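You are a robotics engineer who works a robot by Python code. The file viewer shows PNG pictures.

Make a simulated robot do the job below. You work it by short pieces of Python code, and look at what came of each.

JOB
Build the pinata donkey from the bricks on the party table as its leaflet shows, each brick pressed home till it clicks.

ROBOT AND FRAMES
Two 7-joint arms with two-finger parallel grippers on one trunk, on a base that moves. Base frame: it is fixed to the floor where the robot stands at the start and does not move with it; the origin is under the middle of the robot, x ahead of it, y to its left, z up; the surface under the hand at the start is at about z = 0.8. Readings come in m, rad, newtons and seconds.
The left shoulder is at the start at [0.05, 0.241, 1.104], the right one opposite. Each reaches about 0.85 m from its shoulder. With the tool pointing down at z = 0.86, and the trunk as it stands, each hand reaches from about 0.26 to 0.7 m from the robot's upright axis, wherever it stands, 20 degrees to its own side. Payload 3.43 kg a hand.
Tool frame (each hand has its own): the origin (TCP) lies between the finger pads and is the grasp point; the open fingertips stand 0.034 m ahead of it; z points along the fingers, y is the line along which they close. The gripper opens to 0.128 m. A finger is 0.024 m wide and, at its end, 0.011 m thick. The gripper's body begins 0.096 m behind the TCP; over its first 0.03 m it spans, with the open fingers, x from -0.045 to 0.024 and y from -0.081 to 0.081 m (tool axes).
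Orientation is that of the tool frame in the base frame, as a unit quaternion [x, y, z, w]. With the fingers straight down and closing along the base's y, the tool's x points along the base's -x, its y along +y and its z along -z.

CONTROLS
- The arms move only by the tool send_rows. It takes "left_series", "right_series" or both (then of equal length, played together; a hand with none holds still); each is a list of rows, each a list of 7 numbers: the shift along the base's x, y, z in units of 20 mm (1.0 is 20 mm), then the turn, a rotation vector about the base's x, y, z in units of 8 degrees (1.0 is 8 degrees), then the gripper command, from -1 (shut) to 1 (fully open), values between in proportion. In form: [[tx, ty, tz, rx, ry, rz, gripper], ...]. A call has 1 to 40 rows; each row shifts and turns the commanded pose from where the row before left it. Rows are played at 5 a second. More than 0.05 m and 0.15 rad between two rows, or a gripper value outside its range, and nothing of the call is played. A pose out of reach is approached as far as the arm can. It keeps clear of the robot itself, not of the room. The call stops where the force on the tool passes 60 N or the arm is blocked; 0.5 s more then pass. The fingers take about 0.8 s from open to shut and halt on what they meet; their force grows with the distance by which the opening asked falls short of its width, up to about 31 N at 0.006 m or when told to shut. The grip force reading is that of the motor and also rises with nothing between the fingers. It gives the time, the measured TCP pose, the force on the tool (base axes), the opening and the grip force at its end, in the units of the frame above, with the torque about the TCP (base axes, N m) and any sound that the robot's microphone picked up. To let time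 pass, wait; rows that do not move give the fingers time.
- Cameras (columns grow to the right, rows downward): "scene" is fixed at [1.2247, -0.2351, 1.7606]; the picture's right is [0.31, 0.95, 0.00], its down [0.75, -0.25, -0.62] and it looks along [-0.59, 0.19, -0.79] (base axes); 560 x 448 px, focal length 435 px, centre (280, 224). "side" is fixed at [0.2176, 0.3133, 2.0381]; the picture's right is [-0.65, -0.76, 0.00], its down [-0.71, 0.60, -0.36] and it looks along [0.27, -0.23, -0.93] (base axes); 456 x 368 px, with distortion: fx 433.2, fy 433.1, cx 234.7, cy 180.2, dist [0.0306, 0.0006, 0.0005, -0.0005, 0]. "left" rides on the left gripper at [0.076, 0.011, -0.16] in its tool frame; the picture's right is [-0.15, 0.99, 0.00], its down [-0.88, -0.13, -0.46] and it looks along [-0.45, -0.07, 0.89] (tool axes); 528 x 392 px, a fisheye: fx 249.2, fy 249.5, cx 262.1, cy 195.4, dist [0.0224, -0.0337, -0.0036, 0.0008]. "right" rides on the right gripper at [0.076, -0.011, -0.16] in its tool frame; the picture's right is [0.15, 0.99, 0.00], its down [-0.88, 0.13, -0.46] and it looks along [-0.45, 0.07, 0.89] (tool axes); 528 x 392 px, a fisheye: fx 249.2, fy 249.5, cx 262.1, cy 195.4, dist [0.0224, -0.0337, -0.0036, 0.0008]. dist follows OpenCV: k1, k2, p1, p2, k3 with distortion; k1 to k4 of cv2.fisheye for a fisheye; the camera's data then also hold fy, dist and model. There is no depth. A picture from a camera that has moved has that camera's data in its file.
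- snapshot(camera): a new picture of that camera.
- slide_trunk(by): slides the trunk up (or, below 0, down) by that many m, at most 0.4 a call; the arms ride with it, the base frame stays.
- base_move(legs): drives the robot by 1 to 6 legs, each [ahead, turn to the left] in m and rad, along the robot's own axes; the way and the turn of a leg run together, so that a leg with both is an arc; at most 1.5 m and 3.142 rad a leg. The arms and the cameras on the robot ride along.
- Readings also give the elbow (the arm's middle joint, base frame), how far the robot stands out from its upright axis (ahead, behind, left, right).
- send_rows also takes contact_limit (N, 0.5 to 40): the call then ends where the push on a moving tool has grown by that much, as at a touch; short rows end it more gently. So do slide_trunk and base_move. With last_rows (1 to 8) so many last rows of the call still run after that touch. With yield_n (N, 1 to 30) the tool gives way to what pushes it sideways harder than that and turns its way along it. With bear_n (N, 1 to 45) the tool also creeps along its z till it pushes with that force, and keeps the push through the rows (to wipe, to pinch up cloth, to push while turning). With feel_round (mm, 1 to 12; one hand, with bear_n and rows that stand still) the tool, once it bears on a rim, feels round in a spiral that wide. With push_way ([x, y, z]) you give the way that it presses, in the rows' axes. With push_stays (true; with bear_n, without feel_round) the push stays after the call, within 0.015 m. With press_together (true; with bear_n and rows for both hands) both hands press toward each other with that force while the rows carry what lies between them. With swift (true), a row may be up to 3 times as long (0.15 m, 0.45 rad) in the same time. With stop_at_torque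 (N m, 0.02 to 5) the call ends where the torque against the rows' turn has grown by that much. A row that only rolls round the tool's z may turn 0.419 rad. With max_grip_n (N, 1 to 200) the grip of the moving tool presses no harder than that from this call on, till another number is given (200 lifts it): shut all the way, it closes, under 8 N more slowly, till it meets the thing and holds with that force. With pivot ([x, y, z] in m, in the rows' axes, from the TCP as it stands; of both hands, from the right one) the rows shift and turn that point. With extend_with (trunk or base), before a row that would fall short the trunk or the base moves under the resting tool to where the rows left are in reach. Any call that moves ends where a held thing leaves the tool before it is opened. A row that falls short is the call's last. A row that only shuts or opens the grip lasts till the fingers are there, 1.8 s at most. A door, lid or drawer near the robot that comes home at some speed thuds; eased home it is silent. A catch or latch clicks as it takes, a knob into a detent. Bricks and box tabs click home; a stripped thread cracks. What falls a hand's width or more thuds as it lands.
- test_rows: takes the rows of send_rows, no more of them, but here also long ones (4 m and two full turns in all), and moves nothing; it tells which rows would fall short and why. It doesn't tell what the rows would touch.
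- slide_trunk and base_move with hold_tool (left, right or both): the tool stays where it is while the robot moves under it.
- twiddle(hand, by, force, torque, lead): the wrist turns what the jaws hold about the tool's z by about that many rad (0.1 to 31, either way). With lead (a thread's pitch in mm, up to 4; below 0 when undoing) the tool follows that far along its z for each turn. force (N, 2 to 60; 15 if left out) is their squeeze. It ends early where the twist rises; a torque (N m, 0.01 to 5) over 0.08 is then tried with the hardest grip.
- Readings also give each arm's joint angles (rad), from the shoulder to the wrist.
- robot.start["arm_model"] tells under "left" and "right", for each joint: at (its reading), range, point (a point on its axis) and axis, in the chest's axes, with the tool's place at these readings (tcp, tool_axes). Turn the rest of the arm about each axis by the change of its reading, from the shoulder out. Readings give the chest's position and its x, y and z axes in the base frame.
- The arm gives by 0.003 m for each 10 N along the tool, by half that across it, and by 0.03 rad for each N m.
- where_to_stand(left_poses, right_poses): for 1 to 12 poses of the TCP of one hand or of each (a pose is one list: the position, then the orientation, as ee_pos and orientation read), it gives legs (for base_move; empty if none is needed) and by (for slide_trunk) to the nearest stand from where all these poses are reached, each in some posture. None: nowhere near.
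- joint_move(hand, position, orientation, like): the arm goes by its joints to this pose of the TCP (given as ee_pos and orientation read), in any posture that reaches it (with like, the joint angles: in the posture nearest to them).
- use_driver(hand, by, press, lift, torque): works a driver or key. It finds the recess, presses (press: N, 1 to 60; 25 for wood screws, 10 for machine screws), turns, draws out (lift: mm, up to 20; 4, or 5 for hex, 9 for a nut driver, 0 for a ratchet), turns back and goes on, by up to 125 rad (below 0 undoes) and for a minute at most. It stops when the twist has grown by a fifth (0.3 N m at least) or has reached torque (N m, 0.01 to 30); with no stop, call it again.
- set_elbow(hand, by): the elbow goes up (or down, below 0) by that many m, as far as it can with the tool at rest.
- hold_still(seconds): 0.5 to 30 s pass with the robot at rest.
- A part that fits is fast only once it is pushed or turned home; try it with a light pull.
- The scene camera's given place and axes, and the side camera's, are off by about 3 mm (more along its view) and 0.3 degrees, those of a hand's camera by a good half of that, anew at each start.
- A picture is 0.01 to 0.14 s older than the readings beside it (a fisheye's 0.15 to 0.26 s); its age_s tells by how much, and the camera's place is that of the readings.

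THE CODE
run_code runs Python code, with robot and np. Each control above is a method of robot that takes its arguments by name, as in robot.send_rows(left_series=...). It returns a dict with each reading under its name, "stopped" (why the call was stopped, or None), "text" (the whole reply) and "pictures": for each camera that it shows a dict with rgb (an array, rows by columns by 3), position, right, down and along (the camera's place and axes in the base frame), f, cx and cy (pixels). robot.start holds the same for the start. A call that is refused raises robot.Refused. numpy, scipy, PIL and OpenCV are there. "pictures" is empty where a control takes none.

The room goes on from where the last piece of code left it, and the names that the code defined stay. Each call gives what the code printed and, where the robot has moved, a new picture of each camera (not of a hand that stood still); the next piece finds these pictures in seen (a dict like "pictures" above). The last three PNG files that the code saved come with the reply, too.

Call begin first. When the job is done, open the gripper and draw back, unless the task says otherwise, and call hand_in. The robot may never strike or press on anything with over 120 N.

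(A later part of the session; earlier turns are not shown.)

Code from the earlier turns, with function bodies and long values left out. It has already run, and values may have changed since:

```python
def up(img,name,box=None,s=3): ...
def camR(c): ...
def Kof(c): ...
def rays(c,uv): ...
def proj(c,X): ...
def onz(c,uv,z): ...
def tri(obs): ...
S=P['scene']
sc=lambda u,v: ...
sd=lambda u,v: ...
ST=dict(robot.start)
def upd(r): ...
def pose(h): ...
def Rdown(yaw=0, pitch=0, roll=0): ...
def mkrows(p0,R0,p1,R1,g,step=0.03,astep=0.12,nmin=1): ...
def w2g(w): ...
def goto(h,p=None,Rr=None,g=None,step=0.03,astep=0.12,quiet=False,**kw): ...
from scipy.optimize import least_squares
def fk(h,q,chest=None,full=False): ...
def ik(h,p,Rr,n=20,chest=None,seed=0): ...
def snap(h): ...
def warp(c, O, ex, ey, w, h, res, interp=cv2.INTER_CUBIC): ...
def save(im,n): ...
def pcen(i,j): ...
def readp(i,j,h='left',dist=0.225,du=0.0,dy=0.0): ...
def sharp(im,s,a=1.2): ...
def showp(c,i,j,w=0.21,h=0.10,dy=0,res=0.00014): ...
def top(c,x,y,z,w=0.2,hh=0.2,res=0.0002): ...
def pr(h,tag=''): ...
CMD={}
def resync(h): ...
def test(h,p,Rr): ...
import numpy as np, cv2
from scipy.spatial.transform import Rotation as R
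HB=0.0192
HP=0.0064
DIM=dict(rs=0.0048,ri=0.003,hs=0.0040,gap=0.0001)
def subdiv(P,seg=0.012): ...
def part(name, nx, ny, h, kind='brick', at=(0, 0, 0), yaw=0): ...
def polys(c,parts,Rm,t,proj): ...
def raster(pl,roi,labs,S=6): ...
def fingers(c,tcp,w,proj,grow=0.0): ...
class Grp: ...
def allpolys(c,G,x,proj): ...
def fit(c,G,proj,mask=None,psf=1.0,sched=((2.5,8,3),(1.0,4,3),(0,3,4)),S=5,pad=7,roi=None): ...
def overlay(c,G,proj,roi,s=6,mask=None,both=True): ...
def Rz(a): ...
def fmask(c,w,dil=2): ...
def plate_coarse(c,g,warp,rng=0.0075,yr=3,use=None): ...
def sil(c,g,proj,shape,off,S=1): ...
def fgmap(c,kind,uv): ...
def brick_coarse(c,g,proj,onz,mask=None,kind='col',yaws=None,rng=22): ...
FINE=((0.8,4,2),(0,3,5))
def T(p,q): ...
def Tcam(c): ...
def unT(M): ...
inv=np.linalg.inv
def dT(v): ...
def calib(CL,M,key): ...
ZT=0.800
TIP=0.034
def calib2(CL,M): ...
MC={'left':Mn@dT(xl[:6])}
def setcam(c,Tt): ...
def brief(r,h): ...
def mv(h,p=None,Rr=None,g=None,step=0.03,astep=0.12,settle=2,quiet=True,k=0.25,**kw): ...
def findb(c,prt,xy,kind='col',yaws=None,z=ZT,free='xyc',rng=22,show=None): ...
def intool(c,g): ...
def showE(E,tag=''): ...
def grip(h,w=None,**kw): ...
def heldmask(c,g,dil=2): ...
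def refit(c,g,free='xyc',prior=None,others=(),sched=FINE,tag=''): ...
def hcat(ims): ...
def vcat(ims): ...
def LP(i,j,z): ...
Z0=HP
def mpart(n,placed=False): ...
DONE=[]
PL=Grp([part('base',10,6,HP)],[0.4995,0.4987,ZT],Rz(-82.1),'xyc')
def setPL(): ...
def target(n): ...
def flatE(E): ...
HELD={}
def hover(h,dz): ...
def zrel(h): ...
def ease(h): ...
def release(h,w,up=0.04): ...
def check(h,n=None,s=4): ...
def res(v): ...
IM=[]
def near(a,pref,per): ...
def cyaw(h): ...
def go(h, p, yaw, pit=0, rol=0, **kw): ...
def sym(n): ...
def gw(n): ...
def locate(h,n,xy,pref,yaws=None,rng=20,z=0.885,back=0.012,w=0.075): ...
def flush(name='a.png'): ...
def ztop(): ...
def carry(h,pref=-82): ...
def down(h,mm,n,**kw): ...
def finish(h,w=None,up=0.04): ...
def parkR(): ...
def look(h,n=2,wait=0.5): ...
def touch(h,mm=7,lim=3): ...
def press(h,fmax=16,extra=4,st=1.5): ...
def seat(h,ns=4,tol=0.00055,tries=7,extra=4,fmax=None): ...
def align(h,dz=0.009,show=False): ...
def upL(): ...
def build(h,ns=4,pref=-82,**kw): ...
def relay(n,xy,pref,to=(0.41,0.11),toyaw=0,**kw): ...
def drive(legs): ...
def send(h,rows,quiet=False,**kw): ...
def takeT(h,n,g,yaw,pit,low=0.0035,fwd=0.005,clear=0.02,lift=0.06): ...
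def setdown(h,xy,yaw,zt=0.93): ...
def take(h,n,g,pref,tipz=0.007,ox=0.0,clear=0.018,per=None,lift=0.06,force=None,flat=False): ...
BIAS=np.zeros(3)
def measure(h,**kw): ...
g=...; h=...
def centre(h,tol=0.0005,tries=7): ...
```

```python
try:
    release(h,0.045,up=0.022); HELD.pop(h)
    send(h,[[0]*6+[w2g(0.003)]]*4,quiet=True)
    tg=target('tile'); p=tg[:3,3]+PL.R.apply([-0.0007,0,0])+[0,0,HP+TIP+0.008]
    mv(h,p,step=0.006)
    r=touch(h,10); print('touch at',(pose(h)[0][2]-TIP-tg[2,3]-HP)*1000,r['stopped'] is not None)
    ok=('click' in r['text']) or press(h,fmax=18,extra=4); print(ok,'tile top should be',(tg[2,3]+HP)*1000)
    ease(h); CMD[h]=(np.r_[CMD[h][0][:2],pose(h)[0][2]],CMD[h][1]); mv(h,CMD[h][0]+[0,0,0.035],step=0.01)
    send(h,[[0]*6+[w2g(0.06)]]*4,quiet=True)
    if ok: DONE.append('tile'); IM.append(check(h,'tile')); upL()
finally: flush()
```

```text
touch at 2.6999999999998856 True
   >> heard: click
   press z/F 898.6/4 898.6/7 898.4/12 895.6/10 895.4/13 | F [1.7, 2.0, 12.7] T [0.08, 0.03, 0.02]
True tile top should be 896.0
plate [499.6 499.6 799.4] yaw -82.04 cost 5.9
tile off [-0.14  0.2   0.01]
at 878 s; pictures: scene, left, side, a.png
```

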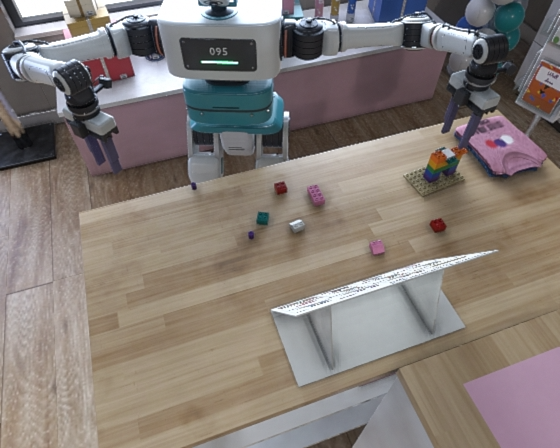

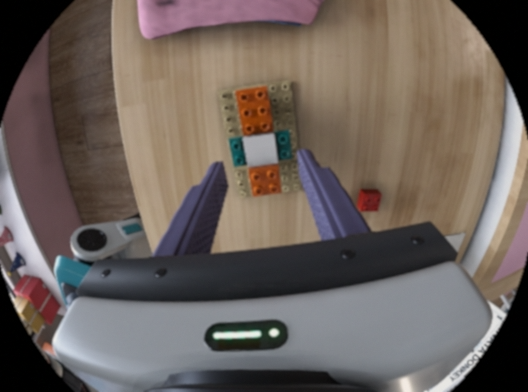

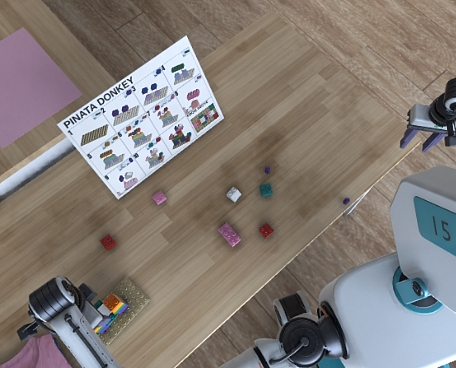

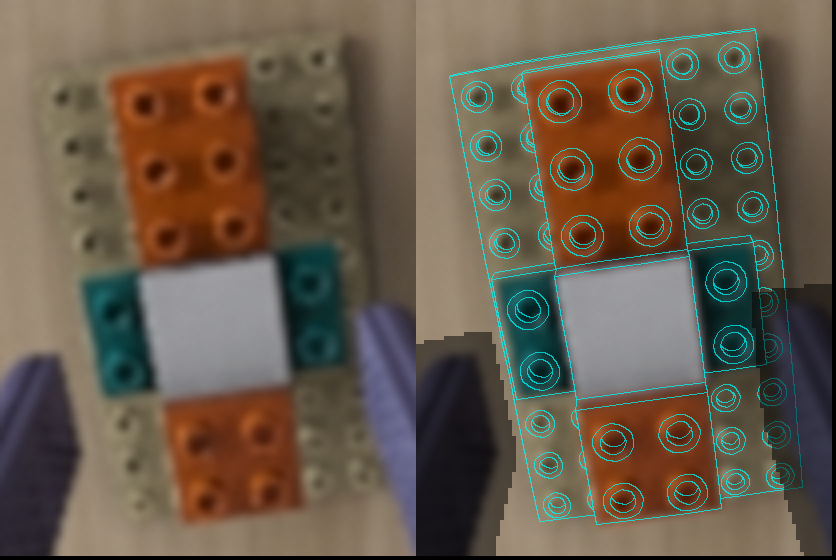

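```python
try:
    h='left'; go(h,[0.6,0.33,0.99],-30)
    g=locate(h,'pinksl',(0.685,0.2165),-3,yaws=np.arange(-12,8,2),back=0.0)
    c=g.c
    go(h,[0.66,0.2165,0.875],-3); c2=look(h)
    for lip in (0.002,0.0034,0.005,0.0064,0.008):
        DIM['lip']=lip; out=[]
        for cc in (c,c2):
            gg=Grp([mpart('pinksl')],g.t,g.R,'xyc'); u,v=proj(cc,g.t+[0,0,.01]).astype(int); f=fit(cc,[gg],proj,fmask(cc,cc['w']),psf=1.1,sched=FINE,roi=(u-32,v-32,u+32,v+32)); out+=[round(f['cost'],2),(gg.t[:2]*1000).round(1)]
        print(lip,out)
        if lip in(0.0034,0.0064): IM.append(overlay(c2,[gg],proj,f['roi'],5))
finally: flush()
```

```text
pinksl score 0.86 [684.5178 216.9187 800.    ] yaw -2.5 cost 3.8 [0.5 0.2 1.3]
0.002 [3.42, array([684.6, 216.9]), 3.76, array([685.7, 216.9])]
0.0034 [3.22, array([684.5, 216.9]), 3.43, array([685.7, 217. ])]
0.005 [3.16, array([684.4, 217. ]), 3.18, array([685.7, 217. ])]
0.0064 [3.18, array([684.4, 216.9]), 3.22, array([685.5, 217. ])]
0.008 [3.5, array([684.4, 216.9]), 3.52, array([685.5, 217. ])]
at 885 s; pictures: scene, left, side, a.png
```

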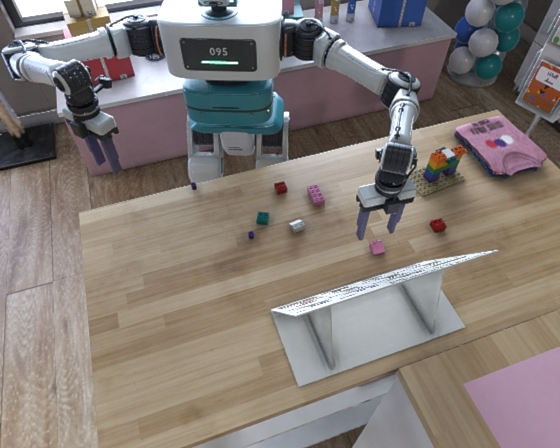

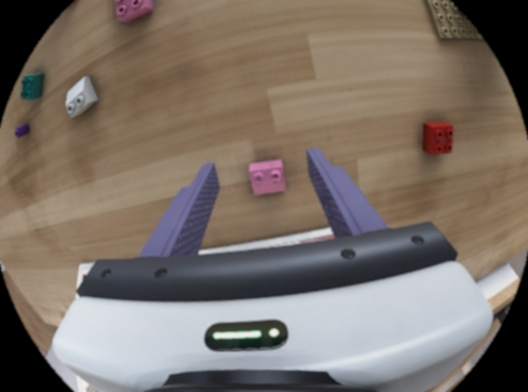

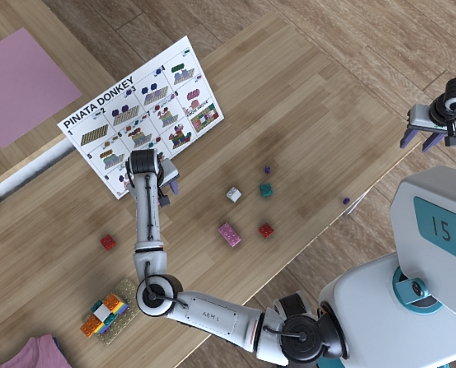

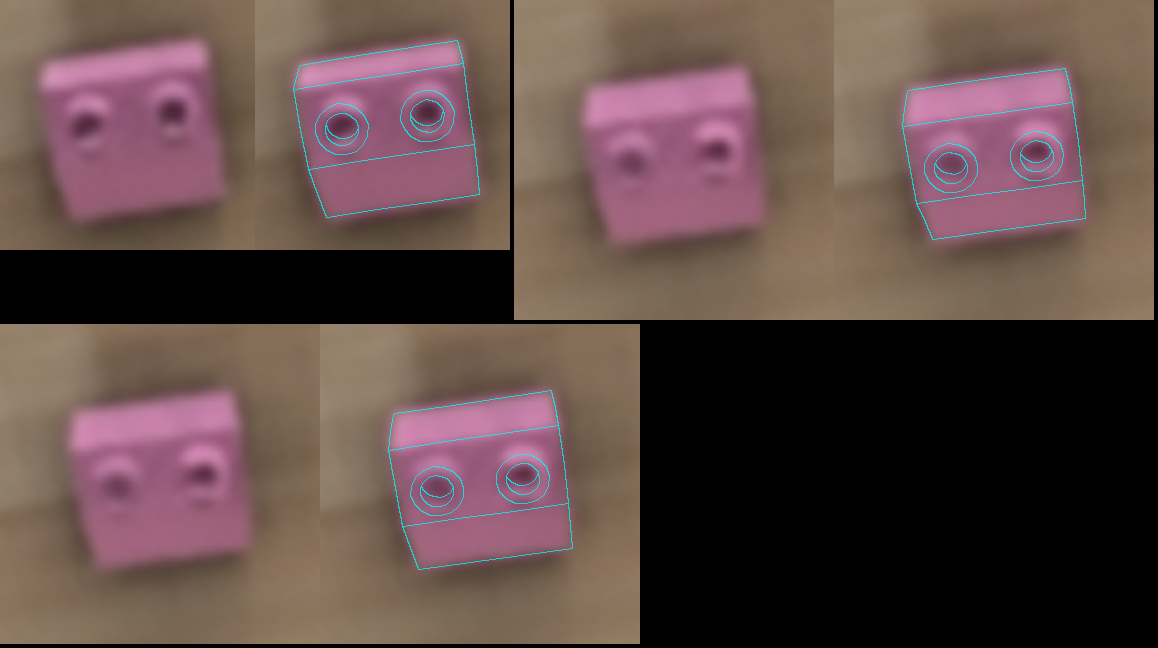

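```python
DIM['lip']=0.0056
try:
    take(h,'pinksl',g,-3,tipz=0.004,ox=-0.003)
    go(h,[0.6,0.3,0.99],20)
    build(h,pref=98,extra=3)
    print(ST['left_joint angles'])
finally: flush()
```

```text
over cost 3.9 in tool mm [-2.94 -0.1  61.69] rot [-0.12  0.08 -0.3 ]
low cost 3.7 in tool mm [-2.92  0.28 38.81] rot [0.04 0.04 0.02]
gripped w 0.0303 f 30 cost 5.0 in tool mm [-2.81  0.06 38.92] rot [0.04 0.06 0.44]
lifted w 0.0303 cost 4.9 in tool mm [-2.8   0.09 38.92] rot [ 0.   -0.    0.49]
plate [498.7 499.3 800. ] yaw -82.02 cost 5.7 | to go mm [ -1.76  -0.43 -23.64] yaw 0.10 
plate [498.8 499.7 799.9] yaw -82.09 cost 5.5 | to go mm [-0.75  0.4  -9.73] yaw 0.10 held shift [-0.1  -0.15  0.05]
plate [498.6 499.5 799.6] yaw -82.02 cost 5.6 | to go mm [-0.21 -0.22 -2.79] yaw 0.11 
   >> heard: click
   press z/F 2.1/2 2.0/6 3.1/9 0.7/9 0.2/10 0.2/15 | F [0.2, 1.5, 14.8] T [0.05, 0.07, -0.01]
CLICKED pinksl
plate [499.1 500.  799.8] yaw -81.94 cost 5.3
pinksl off [-0.05  0.08 -0.19]
[1.354, 1.761, -0.995, 1.286, 1.513, -1.93, 1.597]
at 919 s; pictures: scene, left, side, a.png
```

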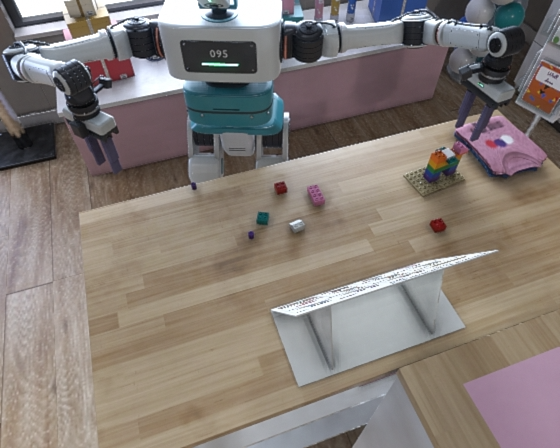

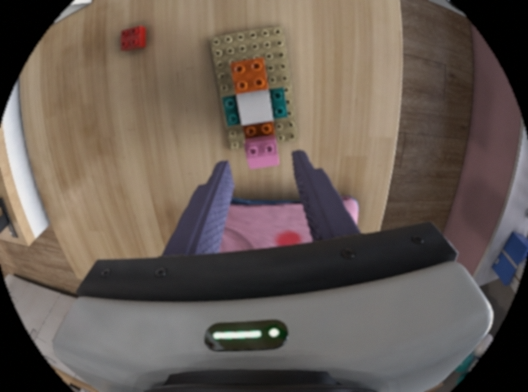

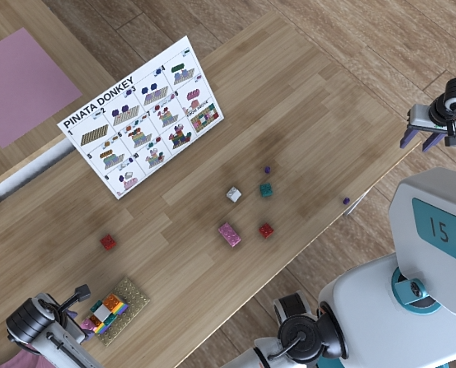

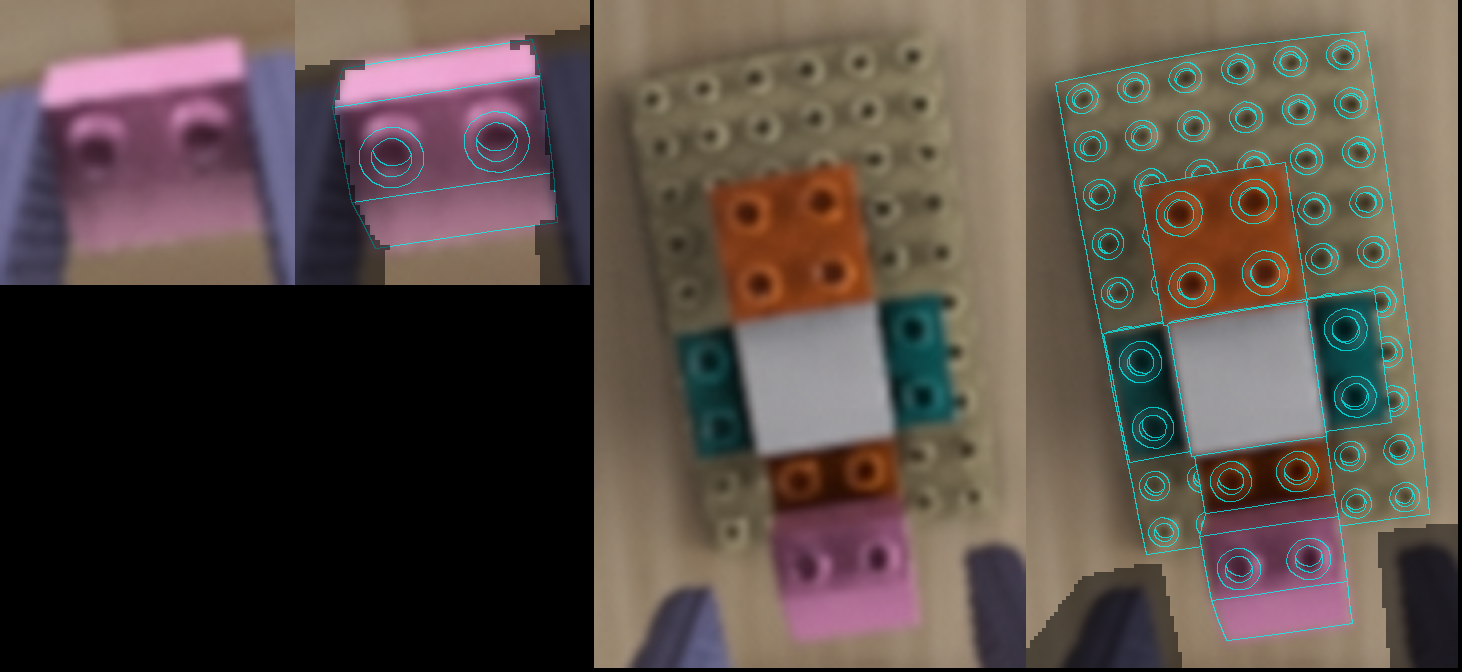

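```python
def trunk(by):
    r=upd(robot.slide_trunk(by=by)); upd(robot.hold_still(seconds=0.5))
    for h in('left','right'): resync(h)
    print('trunk',r['chest position'],r['stopped'])
try:
    h='left'; go(h,[0.58,0.42,0.99],0)
    trunk(0.07)
    g=locate(h,'redA',(0.668,0.41),0); take(h,'redA',g,0)
    IM.clear()
    build(h)
    print(ST['left_joint angles'])
finally: flush()
```

```text
trunk [0.008, 0.001, 1.1672] None
redA score 0.96 [669.8353 410.0788 800.    ] yaw 89.3 cost 3.6 [0.9 0.2 2. ]
over cost 3.4 in tool mm [-0.77 -0.83 61.7 ] rot [-0.05 -0.18 -0.35]
low cost 3.6 in tool mm [ 1.01 -0.13 41.15] rot [ 0.05 -0.11  0.37]
gripped w 0.0304 f 31 cost 4.6 in tool mm [-0.17 -0.05 41.54] rot [-0.05  0.01 -0.13]
lifted w 0.0304 cost 4.7 in tool mm [-0.08 -0.01 41.54] rot [ 0.   -0.   -0.45]
plate [499.3 500.  799.9] yaw -81.81 cost 5.4 | to go mm [  0.19  -0.21 -16.09] yaw -0.11 
plate [499.1 500.1 799.9] yaw -81.80 cost 5.6 | to go mm [ 0.12 -0.35 -9.51] yaw 0.39 held shift [-0.39  0.61  0.35]
plate [498.9 499.3 800. ] yaw -81.67 cost 5.2 | to go mm [-0.33 -0.71 -4.9 ] yaw 0.05 
plate [499. 499. 800.] yaw -81.71 cost 5.8 | to go mm [ 0.08 -0.01 -3.53] yaw 0.04 
   >> heard: click
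   press z/F 3.3/4 3.1/6 3.0/8 2.6/9 0.3/10 0.3/12 | F [-0.9, -1.0, 11.7] T [-0.01, 0.1, -0.02]
CLICKED redA
plate [498.3 499.5 799. ] yaw -81.84 cost 5.6
redA off [-0.03 -0.11  0.08]
[1.143, 1.806, -1.028, 1.567, 1.669, -1.696, -1.272]
at 964 s; pictures: scene, right, left, side, a.png
```

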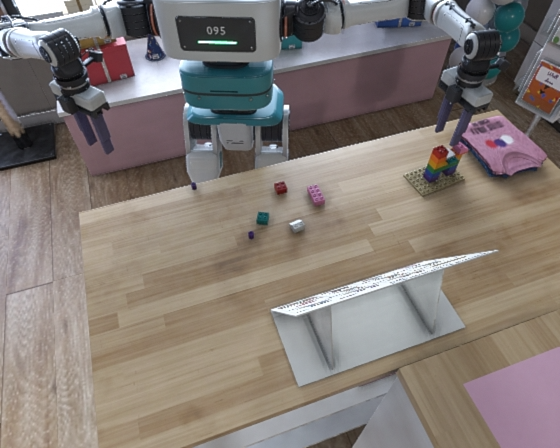

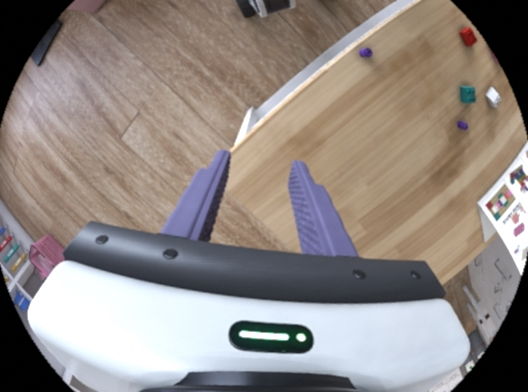

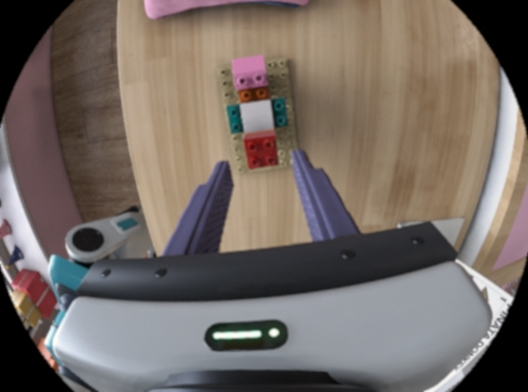

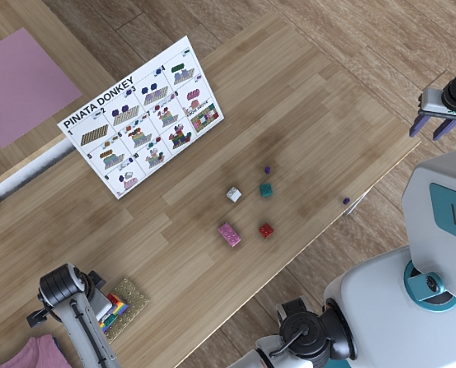

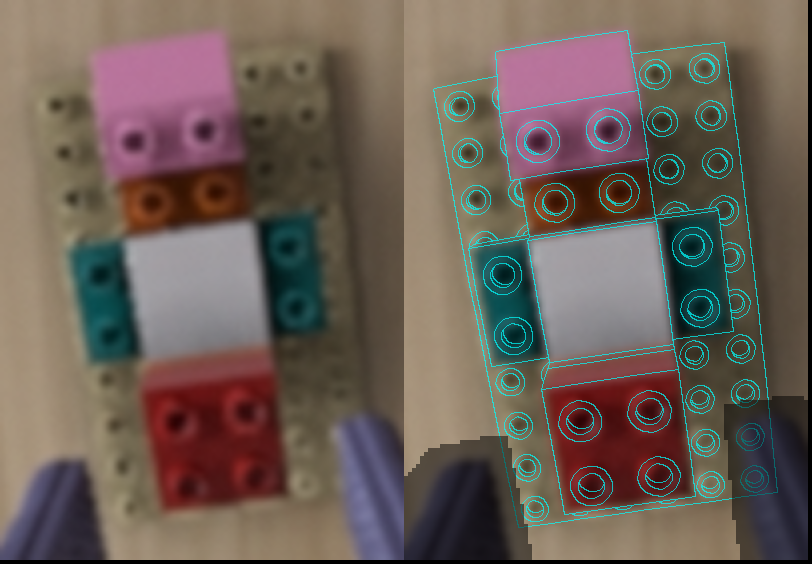

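```python
try:
    h='left'; go(h,[0.5,0.3,1.0],-40)
    g=locate(h,'pink24',(0.46,0.13),0); take(h,'pink24',g,0,ox=-0.016)
    IM[:]=IM[-1:]
    build(h)
    print(ST['left_joint angles'])
finally: flush()
```

```text
pink24 score 0.90 [460.0678 129.4407 800.    ] yaw -0.3 cost 4.5 [ 0.2  0.4 -0.2]
over cost 4.7 in tool mm [-16.43  -0.13  62.27] rot [0.16 0.09 0.17]
low cost 5.1 in tool mm [-15.79  -0.1   40.61] rot [0.06 0.02 0.28]
gripped w 0.0305 f 31 cost 5.9 in tool mm [-15.83   0.15  40.74] rot [0.06 0.02 0.1 ]
lifted w 0.0305 cost 6.4 in tool mm [-15.76   0.16  40.74] rot [0.   0.   0.12]
plate [498.6 499.  799.9] yaw -81.83 cost 5.5 | to go mm [ 0.29 -0.89 -8.9 ] yaw -0.16 held shift [-0.09  0.16  0.12]
plate [499.1 499.8 799.9] yaw -81.73 cost 5.5 | to go mm [ 0.52  0.99 -4.  ] yaw -0.03 
plate [498.8 500.  800. ] yaw -81.78 cost 5.8 | to go mm [-0.05  0.28 -2.97] yaw -0.10 
   >> heard: click
   press z/F 3.1/3 3.0/6 2.7/8 -0.3/8 -0.5/10 -0.5/15 | F [-0.4, 1.5, 14.9] T [-0.07, 0.09, -0.05]
CLICKED pink24
plate [498.9 499.8 799.9] yaw -82.12 cost 5.8
pink24 off [-0.   -0.12  0.34]
[1.19, 1.792, -1.004, 1.559, 1.649, -1.765, -1.272]
at 1004 s; pictures: scene, left, side, a.png
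```

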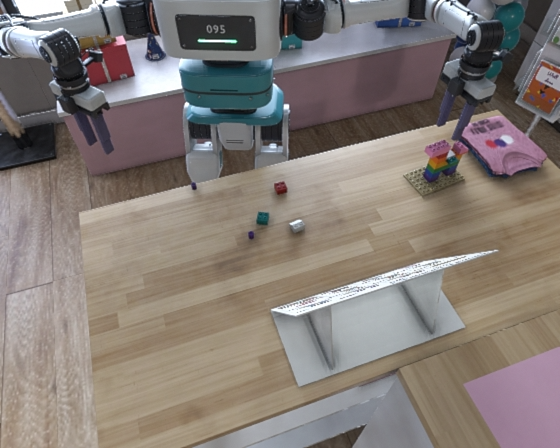

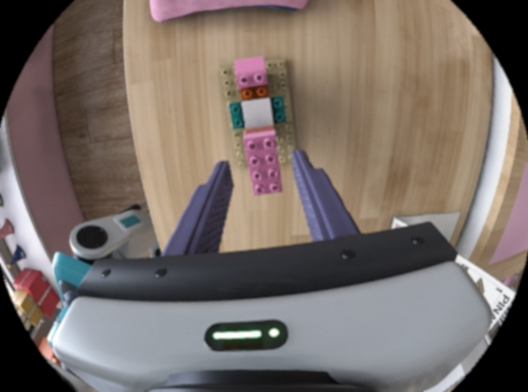

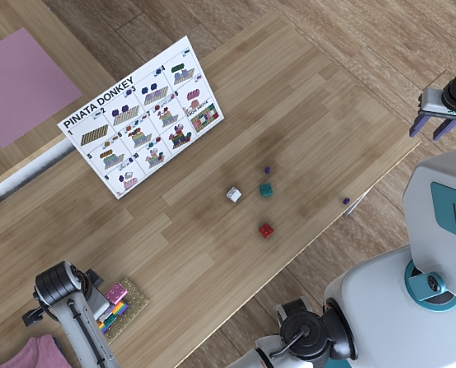

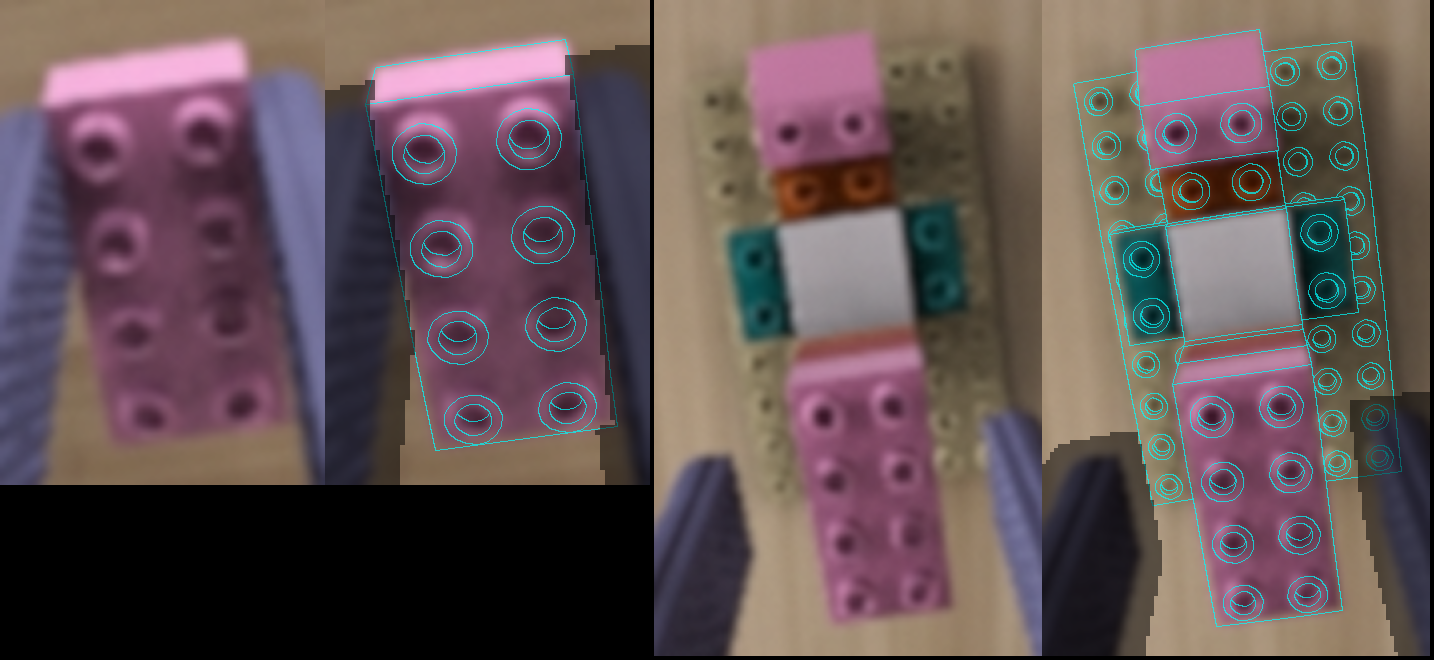

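```python
P0=robot.start['pictures']
print('disc',onz(P0['left'],[(372,42),(395,27),(420,42)],0.01),onz(P0['right'],[(447,92),(428,112),(468,112)],0.01))
print('counter foot',onz(S,[(90,174),(300,138),(430,115)],0.0))
print('balloon foot',onz(S,[(465,82)],0.0))
go('left',[0.40,0.42,1.12],-40)
go('left',[0.36,0.50,1.15],60,35)
v1=look('left')
go('left',[0.46,0.50,1.15],75,35)
v2=look('left')
save(hcat([cv2.resize(v['rgb'][:270],None,fx=1.5,fy=1.5,interpolation=cv2.INTER_CUBIC) for v in (v1,v2)]),'a.png')
go('left',[0.42,0.35,1.12],-20)
```

```text
disc [[0.1778 0.9322 0.01  ]
 [0.0804 1.0898 0.01  ]
 [0.1528 1.2529 0.01  ]] [[0.0905 1.0296 0.01  ]
 [0.2557 0.9153 0.01  ]
 [0.1449 1.2615 0.01  ]]
counter foot [[-0.7585 -0.7151 -0.    ]
 [-0.6768  0.5157  0.    ]
 [-0.6259  1.3805  0.    ]]
balloon foot [[-0.8688  1.7948  0.    ]]
at 1016 s; pictures: scene, left, side, a.png
```

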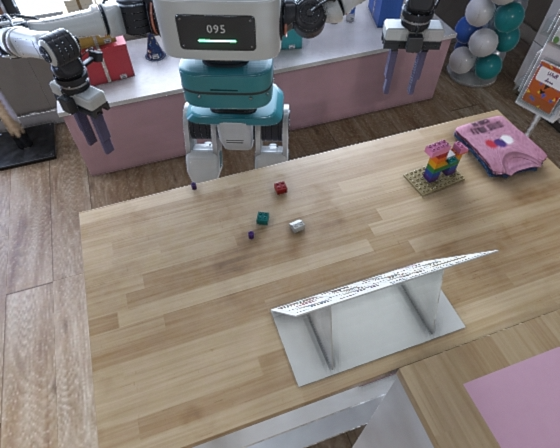

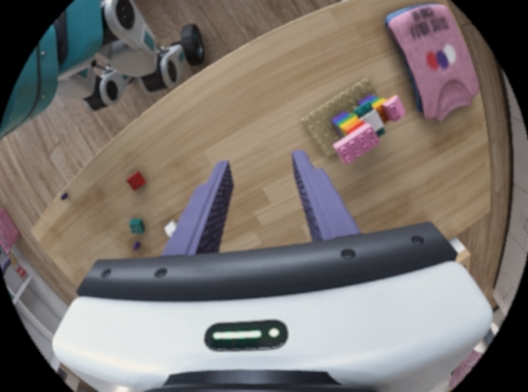

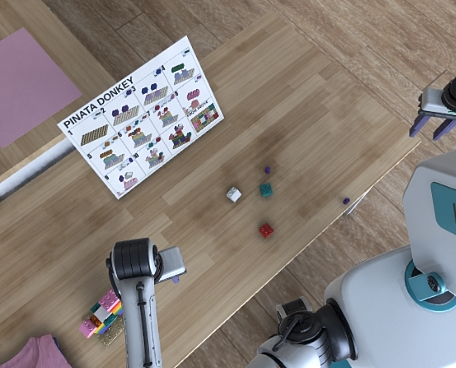

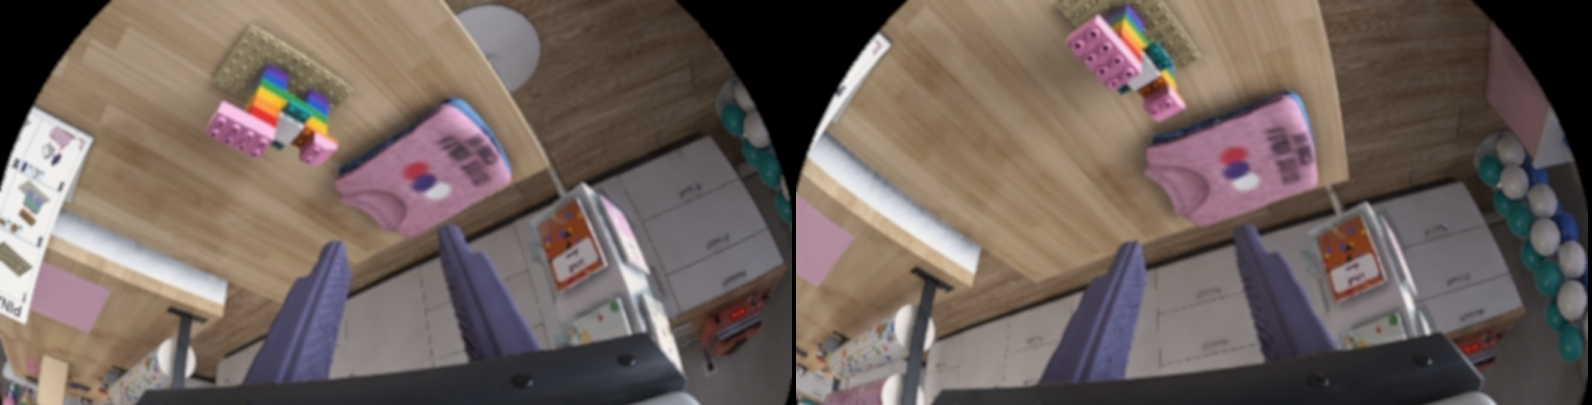

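```python
for a,b in [((530,213),(1304,232)),((582,184),(1368,202)),((558,297),(1333,303))]:
    print(tri([(v1,(a[0]/1.5,a[1]/1.5)),(v2,((b[0]-796)/1.5,b[1]/1.5))]))
def r2b(p):
    x,y,th=ST['robot x, y, heading']; return np.r_[np.array([x,y])+R.from_euler('z',th).apply([p[0],p[1],0])[:2],p[2]]
def hd(): return np.degrees(ST['robot x, y, heading'][2])
go('left',r2b([0.38,0.2,1.12]),hd()-20); go('right',r2b([0.38,-0.2,1.12]),hd()-40)
print(ST['stands out'],ST['left_elbow'],ST['right_elbow'])
drive([[0,-0.785-ST['robot x, y, heading'][2]],[-0.26,0]])
```

```text
(array([0.367 , 1.1296, 0.7091]), [array([0.5, 2.3]), array([-0.2, -2.3])])
(array([0.2291, 0.9869, 0.7866]), [array([-0.1, -0.4]), array([0.1, 0.4])])
(array([0.3573, 1.0485, 0.9564]), [array([-0.5, -1.4]), array([0.4, 1.4])])
[0.437, 0.28, 0.501, 0.519] [0.3316, 0.3377, 1.374] [0.0846, -0.5168, 1.2635]
base [-0.1766, 0.1827, -0.783] None [0.435, 0.28, 0.502, 0.52]
left t 1023.7 p [0.2326 0.0596 1.1193] rpy [  0.    0.2 -65.1] F [-0.1, -0.1, 0.2] T [0.03, -0.03, -0.01] w 0.0502 gf 0.1 
right t 1023.7 p [-0.0507 -0.2226  1.1214] rpy [  0.1  -0.1 -84.9] F [0.2, -0.8, -0.5] T [-0.03, -0.01, 0.02] w 0.0495 gf 0.1
at 1024 s; pictures: scene, right, left, side
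```

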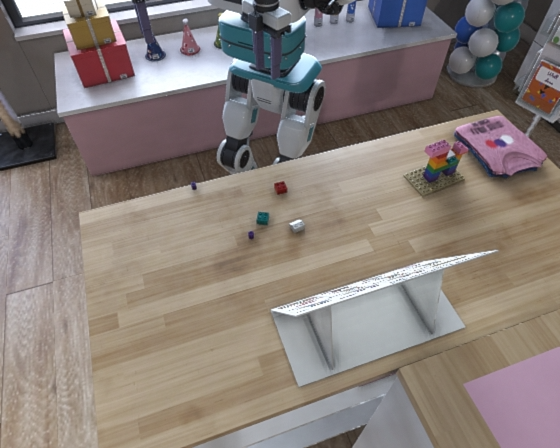

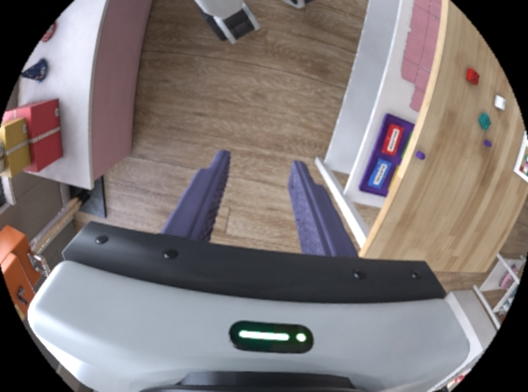

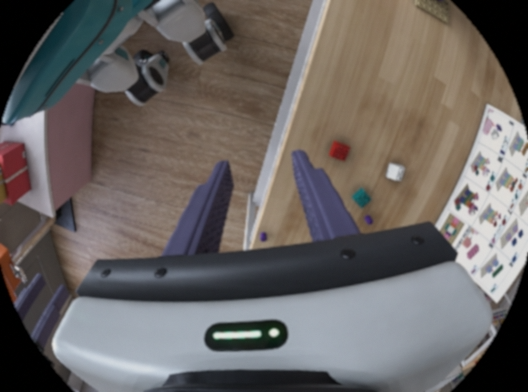

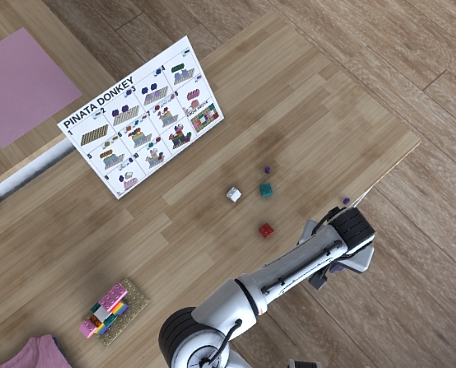

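```python
drive([[0,0.75+0.783],[0.23,0],[0,-0.60]])
print(ST['left_elbow'],ST['right_elbow'],ST['left_joint angles'],ST['right_joint angles'])
```

```text
base [-0.0148, 0.339, 0.156] None [0.437, 0.28, 0.501, 0.52]
left t 1031.6 p [0.3301 0.597  1.1192] rpy [  0.1   0.1 -11.1] F [-0.3, -0.4, -0.3] T [-0.02, 0.01, 0.01] w 0.0502 gf 0.0 
right t 1031.6 p [0.3929 0.2018 1.1192] rpy [  0.   -0.1 -30.7] F [0.8, 1.1, 0.1] T [0.05, 0.0, -0.01] w 0.0495 gf 0.1 
[0.1054, 0.7939, 1.3752] [0.3088, -0.0715, 1.2651] [-0.532, 2.436, 0.915, 1.93, 2.3, -1.468, 0.572] [1.993, 0.831, -1.449, 1.934, -1.138, 1.861, -1.262]
at 1032 s; pictures: scene, right, left, side
```

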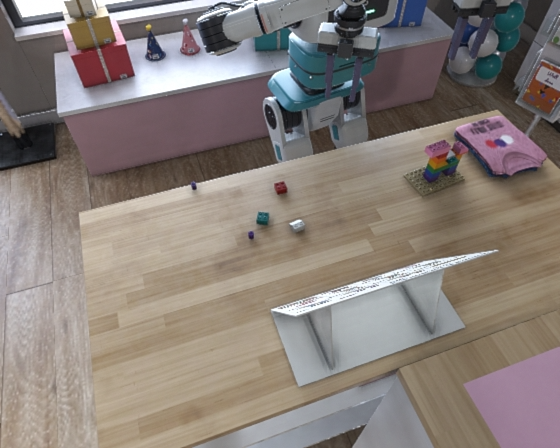

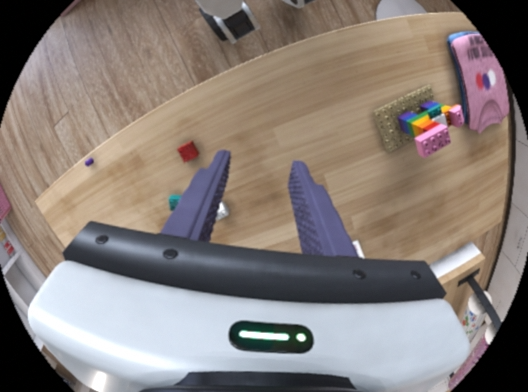

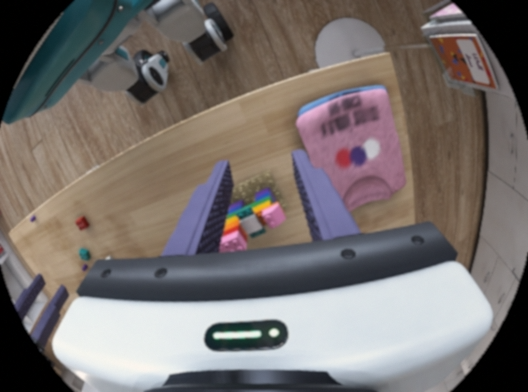

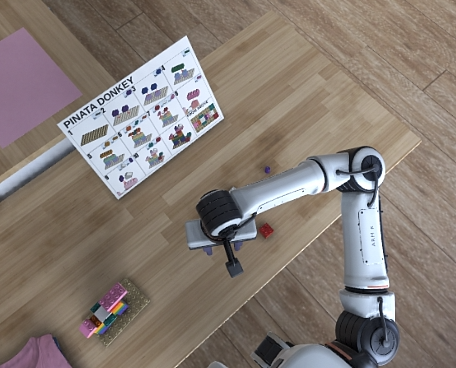

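```python
h='right'; setPL()
go('left',[0.30,0.68,1.12],-10)
CRR=[]
send(h,[[0]*6+[1]]*3,quiet=True)
for p,yaw,pit in [([0.49,0.46,1.02],-82,0),([0.47,0.44,1.04],-40,0),([0.52,0.46,1.02],8,0),([0.50,0.48,1.03],45,0),([0.47,0.44,1.02],-125,0),([0.46,0.45,1.02],-172,0),([0.49,0.44,1.01],-82,-12),([0.50,0.45,1.06],-82,0)]:
    go(h,p,yaw,pit); CRR.append(look(h)); print(ST['right_joint angles'])
go(h,[0.45,0.25,1.04],-82)
for c in CRR:
    g=Grp(PL.parts,PL.t,PL.R,'xyzabc'); m=fmask(c,0.128)
    f=fit(c,[g],proj,m,psf=0.9,sched=((2,6,3),)+FINE)
    c['Tcp']=inv(Tcam(c))@T(g.t,g.R); print(g.t*1000,g.R.as_euler('xyz',degrees=True).round(2),round(f['cost'],2))
    if c is CRR[2] or c is CRR[5]: IM.append(overlay(c,[g],proj,f['roi'],4,m))
flush()
```

```text
[1.84, -0.035, -1.712, 1.038, -1.262, 1.578, -0.492]
[1.871, 0.061, -1.658, 1.201, -1.269, 1.616, -1.154]
[1.78, -0.091, -1.634, 0.848, -1.361, 1.646, -2.183]
[1.787, -0.124, -1.588, 0.867, -1.379, 1.672, -2.772]
[1.904, 0.052, -1.78, 1.222, -1.196, 1.515, 0.325]
[1.951, 0.019, -1.843, 1.23, -1.122, 1.468, 1.15]
[1.792, 0.195, -1.665, 1.281, -1.253, 1.403, -0.482]
[1.899, -0.033, -1.684, 0.963, -1.232, 1.653, -0.559]
[499.3284 500.3367 799.2564] [ -0.26   0.51 -82.52] 6.08
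[498.0347 499.6281 800.0089] [ -0.24  -0.   -82.34] 5.65
[498.7172 499.4923 799.9487] [ -0.56  -0.19 -82.59] 6.57
[498.0501 500.1041 799.1907] [ -0.48  -0.21 -82.59] 5.71
[497.5673 500.022  798.7393] [ -0.05   0.27 -82.35] 5.43
[498.1878 500.1617 799.6713] [  0.14   0.2  -82.28] 5.71
[497.634  499.6995 799.0325] [ -0.43   0.22 -82.5 ] 6.06
[497.1886 500.3729 799.0234] [ -0.22   0.54 -82.34] 5.63
at 1061 s; pictures: scene, right, left, side, a.png
```

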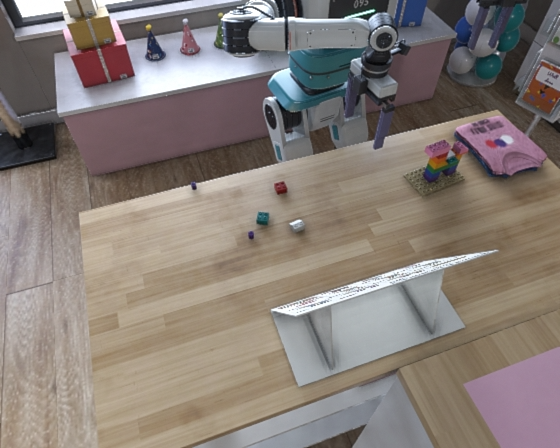

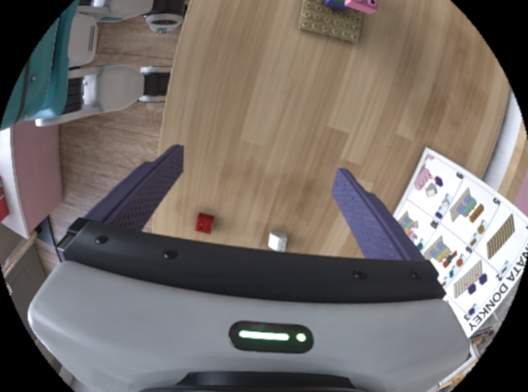

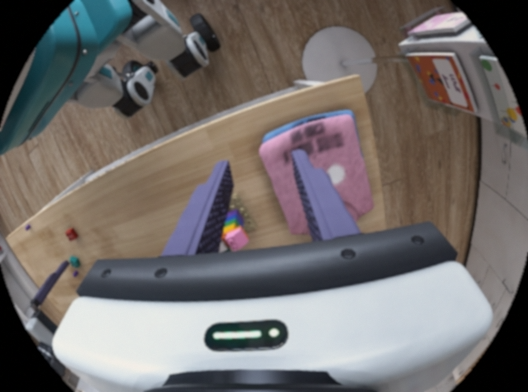

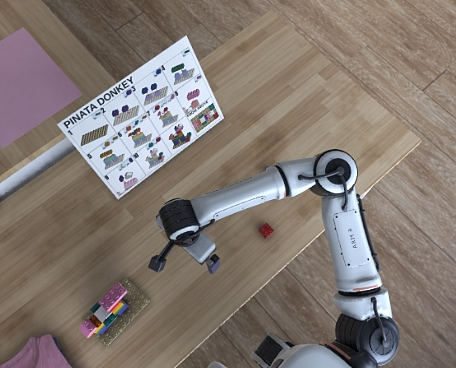

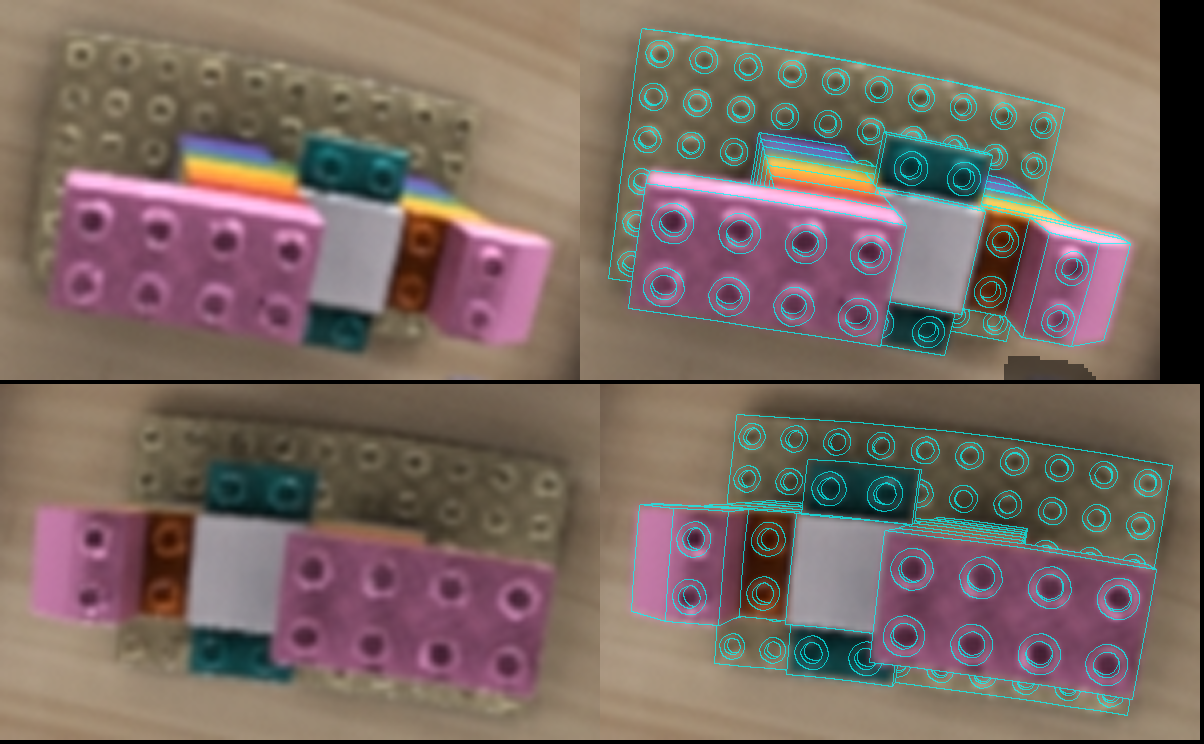

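```python
def res(v):
    Mm=MC['right']@dT(v[:6]); Pl=T(np.r_[v[6:8]*0.001,ZT],Rz(v[8])); out=[]; top_=T([0.02,0,0.1],Rz(0))
    for c in CRR:
        E=T(*c['tcp'])@Mm@c['Tcp']
        out.append(np.r_[((E@top_)[:3,3]-(Pl@top_)[:3,3])*1000,R.from_matrix(E[:3,:3]@Pl[:3,:3].T).as_rotvec()*200])
    return np.r_[np.ravel(out),v[:3]/2,v[3:6]/4]
s=least_squares(res,np.r_[np.zeros(6),498,500,-82.4]); print(s.x,s.fun[:-6].reshape(-1,6).std(0))
MC['right']=MC['right']@dT(s.x[:6]); print(MC['right'][:3,3])
PL.t[:2]=s.x[6:8]/1000; PL.R=Rz(s.x[8])
def holdpose(dz=0.0,back=0.0,pit=50):
    q=Rdown(PL.yaw(),pit); e=PL.t+PL.R.apply(LP(5.5,3,Z0+7*HB+0.0044+dz)-[back,0,0])
    return e-q.apply([0.012,0,TIP]),q
p,q=holdpose(0.05,0.08); print(p); test('left',p,q)
p,q=holdpose(); print(p); test('left',p,q)
for o in ik('left',p,q,12): print(round(o[0],2),o[1].round(2),o[2].round(2))
print(ST['left_joint angles'])
```

```text
[ -0.4143  -1.5911  -1.238   -5.0234   1.7869   0.6779 498.5313 499.9935 -82.4308] [0.5899 0.132  0.5494 0.4527 0.441  0.4147]
[ 0.0748 -0.0093 -0.1598]
[0.4866 0.5895 1.0262]
every row is in reach
[0.4972 0.5102 0.9762]
left hand would fall short: row 11 (row 11: joint 1, 5 at its end (1 is at the shoulder); short by 0.016 m and 0.07 rad; another posture of the arm reaches the last pose; with extend_with the robot looks for a place from which the rows are in reach)
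0.66 [ 1.11  0.67 -0.96  1.44  1.89 -1.31 -1.  ] [0.2  0.8  1.06]
0.67 [ 1.42  0.76 -1.47  1.44 -0.91  1.08  2.01] [0.2  0.82 1.14]
0.73 [ 1.29  0.74 -1.26  1.44  2.09 -1.17 -1.07] [0.2  0.81 1.11]
0.8 [ 0.88  0.45 -0.49  1.44  1.54 -1.61 -0.96] [0.21 0.75 1.  ]
1.0 [ 2.06 -0.36  2.57  1.44  1.54  1.56  0.72] [0.28 0.53 1.29]
[-0.414, 2.185, 0.803, 1.983, 2.201, -1.597, 0.452]
at 1061 s; pictures: scene, side
```

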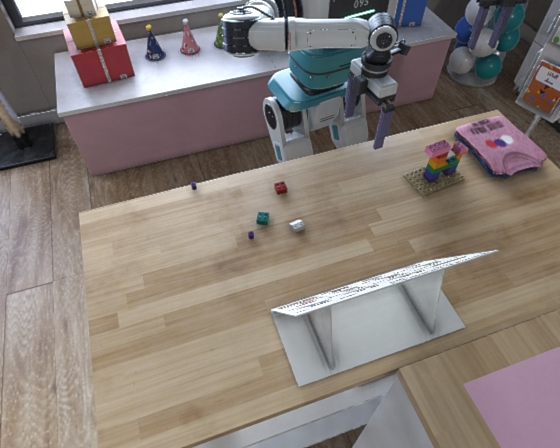

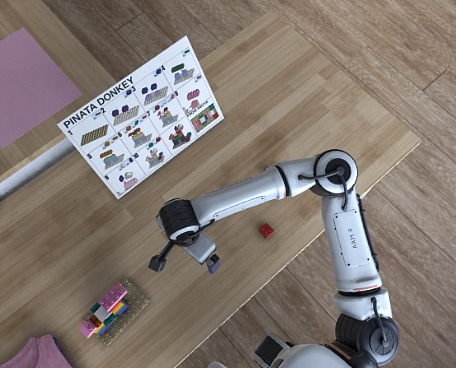

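```python
try:
    h='right'
    go(h,[0.52,0.08,0.98],-130)
    g=locate(h,'white',(0.545,0.04),-170,yaws=np.arange(-176,-163,2)); take(h,'white',g,-170,tipz=0.005,ox=-0.003)
    go(h,[0.5,0.1,1.02],-120)
finally: flush()
go('left',[0.38,0.55,1.13],-20)
q0=np.array(ST['left_joint angles']); pt=np.array([0.42,0.56,1.13]); Rt=Rdown(-70,25)
sol=[o for o in ik('left',pt,Rt,12) if o[1][0]>0.5 and o[1][5]<0]
for o in sol: print(round(o[0],2),o[1].round(2),o[2].round(2))
q1=sol[0][1]
for s_ in np.linspace(0,1,6):
    P_,_,pts=fk('left',q0+(q1-q0)*s_,full=True); print('elbow',pts[3].round(2),'wrist',pts[5].round(2),'tcp',P_.round(2))
```

```text
white score 0.96 [545.8867  40.6761 800.    ] yaw -169.7 cost 5.4 [ 1.2 -0.2  0.2]
over cost 6.3 in tool mm [-3.89  0.54 62.55] rot [-0.    0.03 -0.36]
low cost 6.4 in tool mm [-2.87 -0.65 38.97] rot [-0.06 -0.03  0.2 ]
gripped w 0.0307 f 31 cost 7.3 in tool mm [-3.43 -0.12 38.88] rot [ 0.06  0.06 -0.71]
lifted w 0.0307 cost 7.3 in tool mm [-2.97 -0.27 38.88] rot [-0.    0.   -0.84]
0.75 [ 1.88  0.85 -1.42  1.72  2.03 -1.51 -0.42] [0.17 0.84 1.24]
elbow [0.18 0.77 1.35] wrist [0.38 0.55 1.37] tcp [0.38 0.55 1.13]
elbow [0.03 0.83 1.36] wrist [0.31 0.74 1.43] tcp [0.36 0.75 1.19]
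elbow [-0.05  0.88  1.27] wrist [0.23 0.88 1.38] tcp [0.31 0.84 1.17]
elbow [-0.02  0.9   1.17] wrist [0.25 0.91 1.3 ] tcp [0.34 0.8  1.11]
elbow [0.08 0.89 1.15] wrist [0.34 0.82 1.29] tcp [0.4  0.68 1.11]
elbow [0.17 0.84 1.24] wrist [0.39 0.65 1.34] tcp [0.42 0.56 1.13]
at 1080 s; pictures: scene, right, left, side, a.png
```

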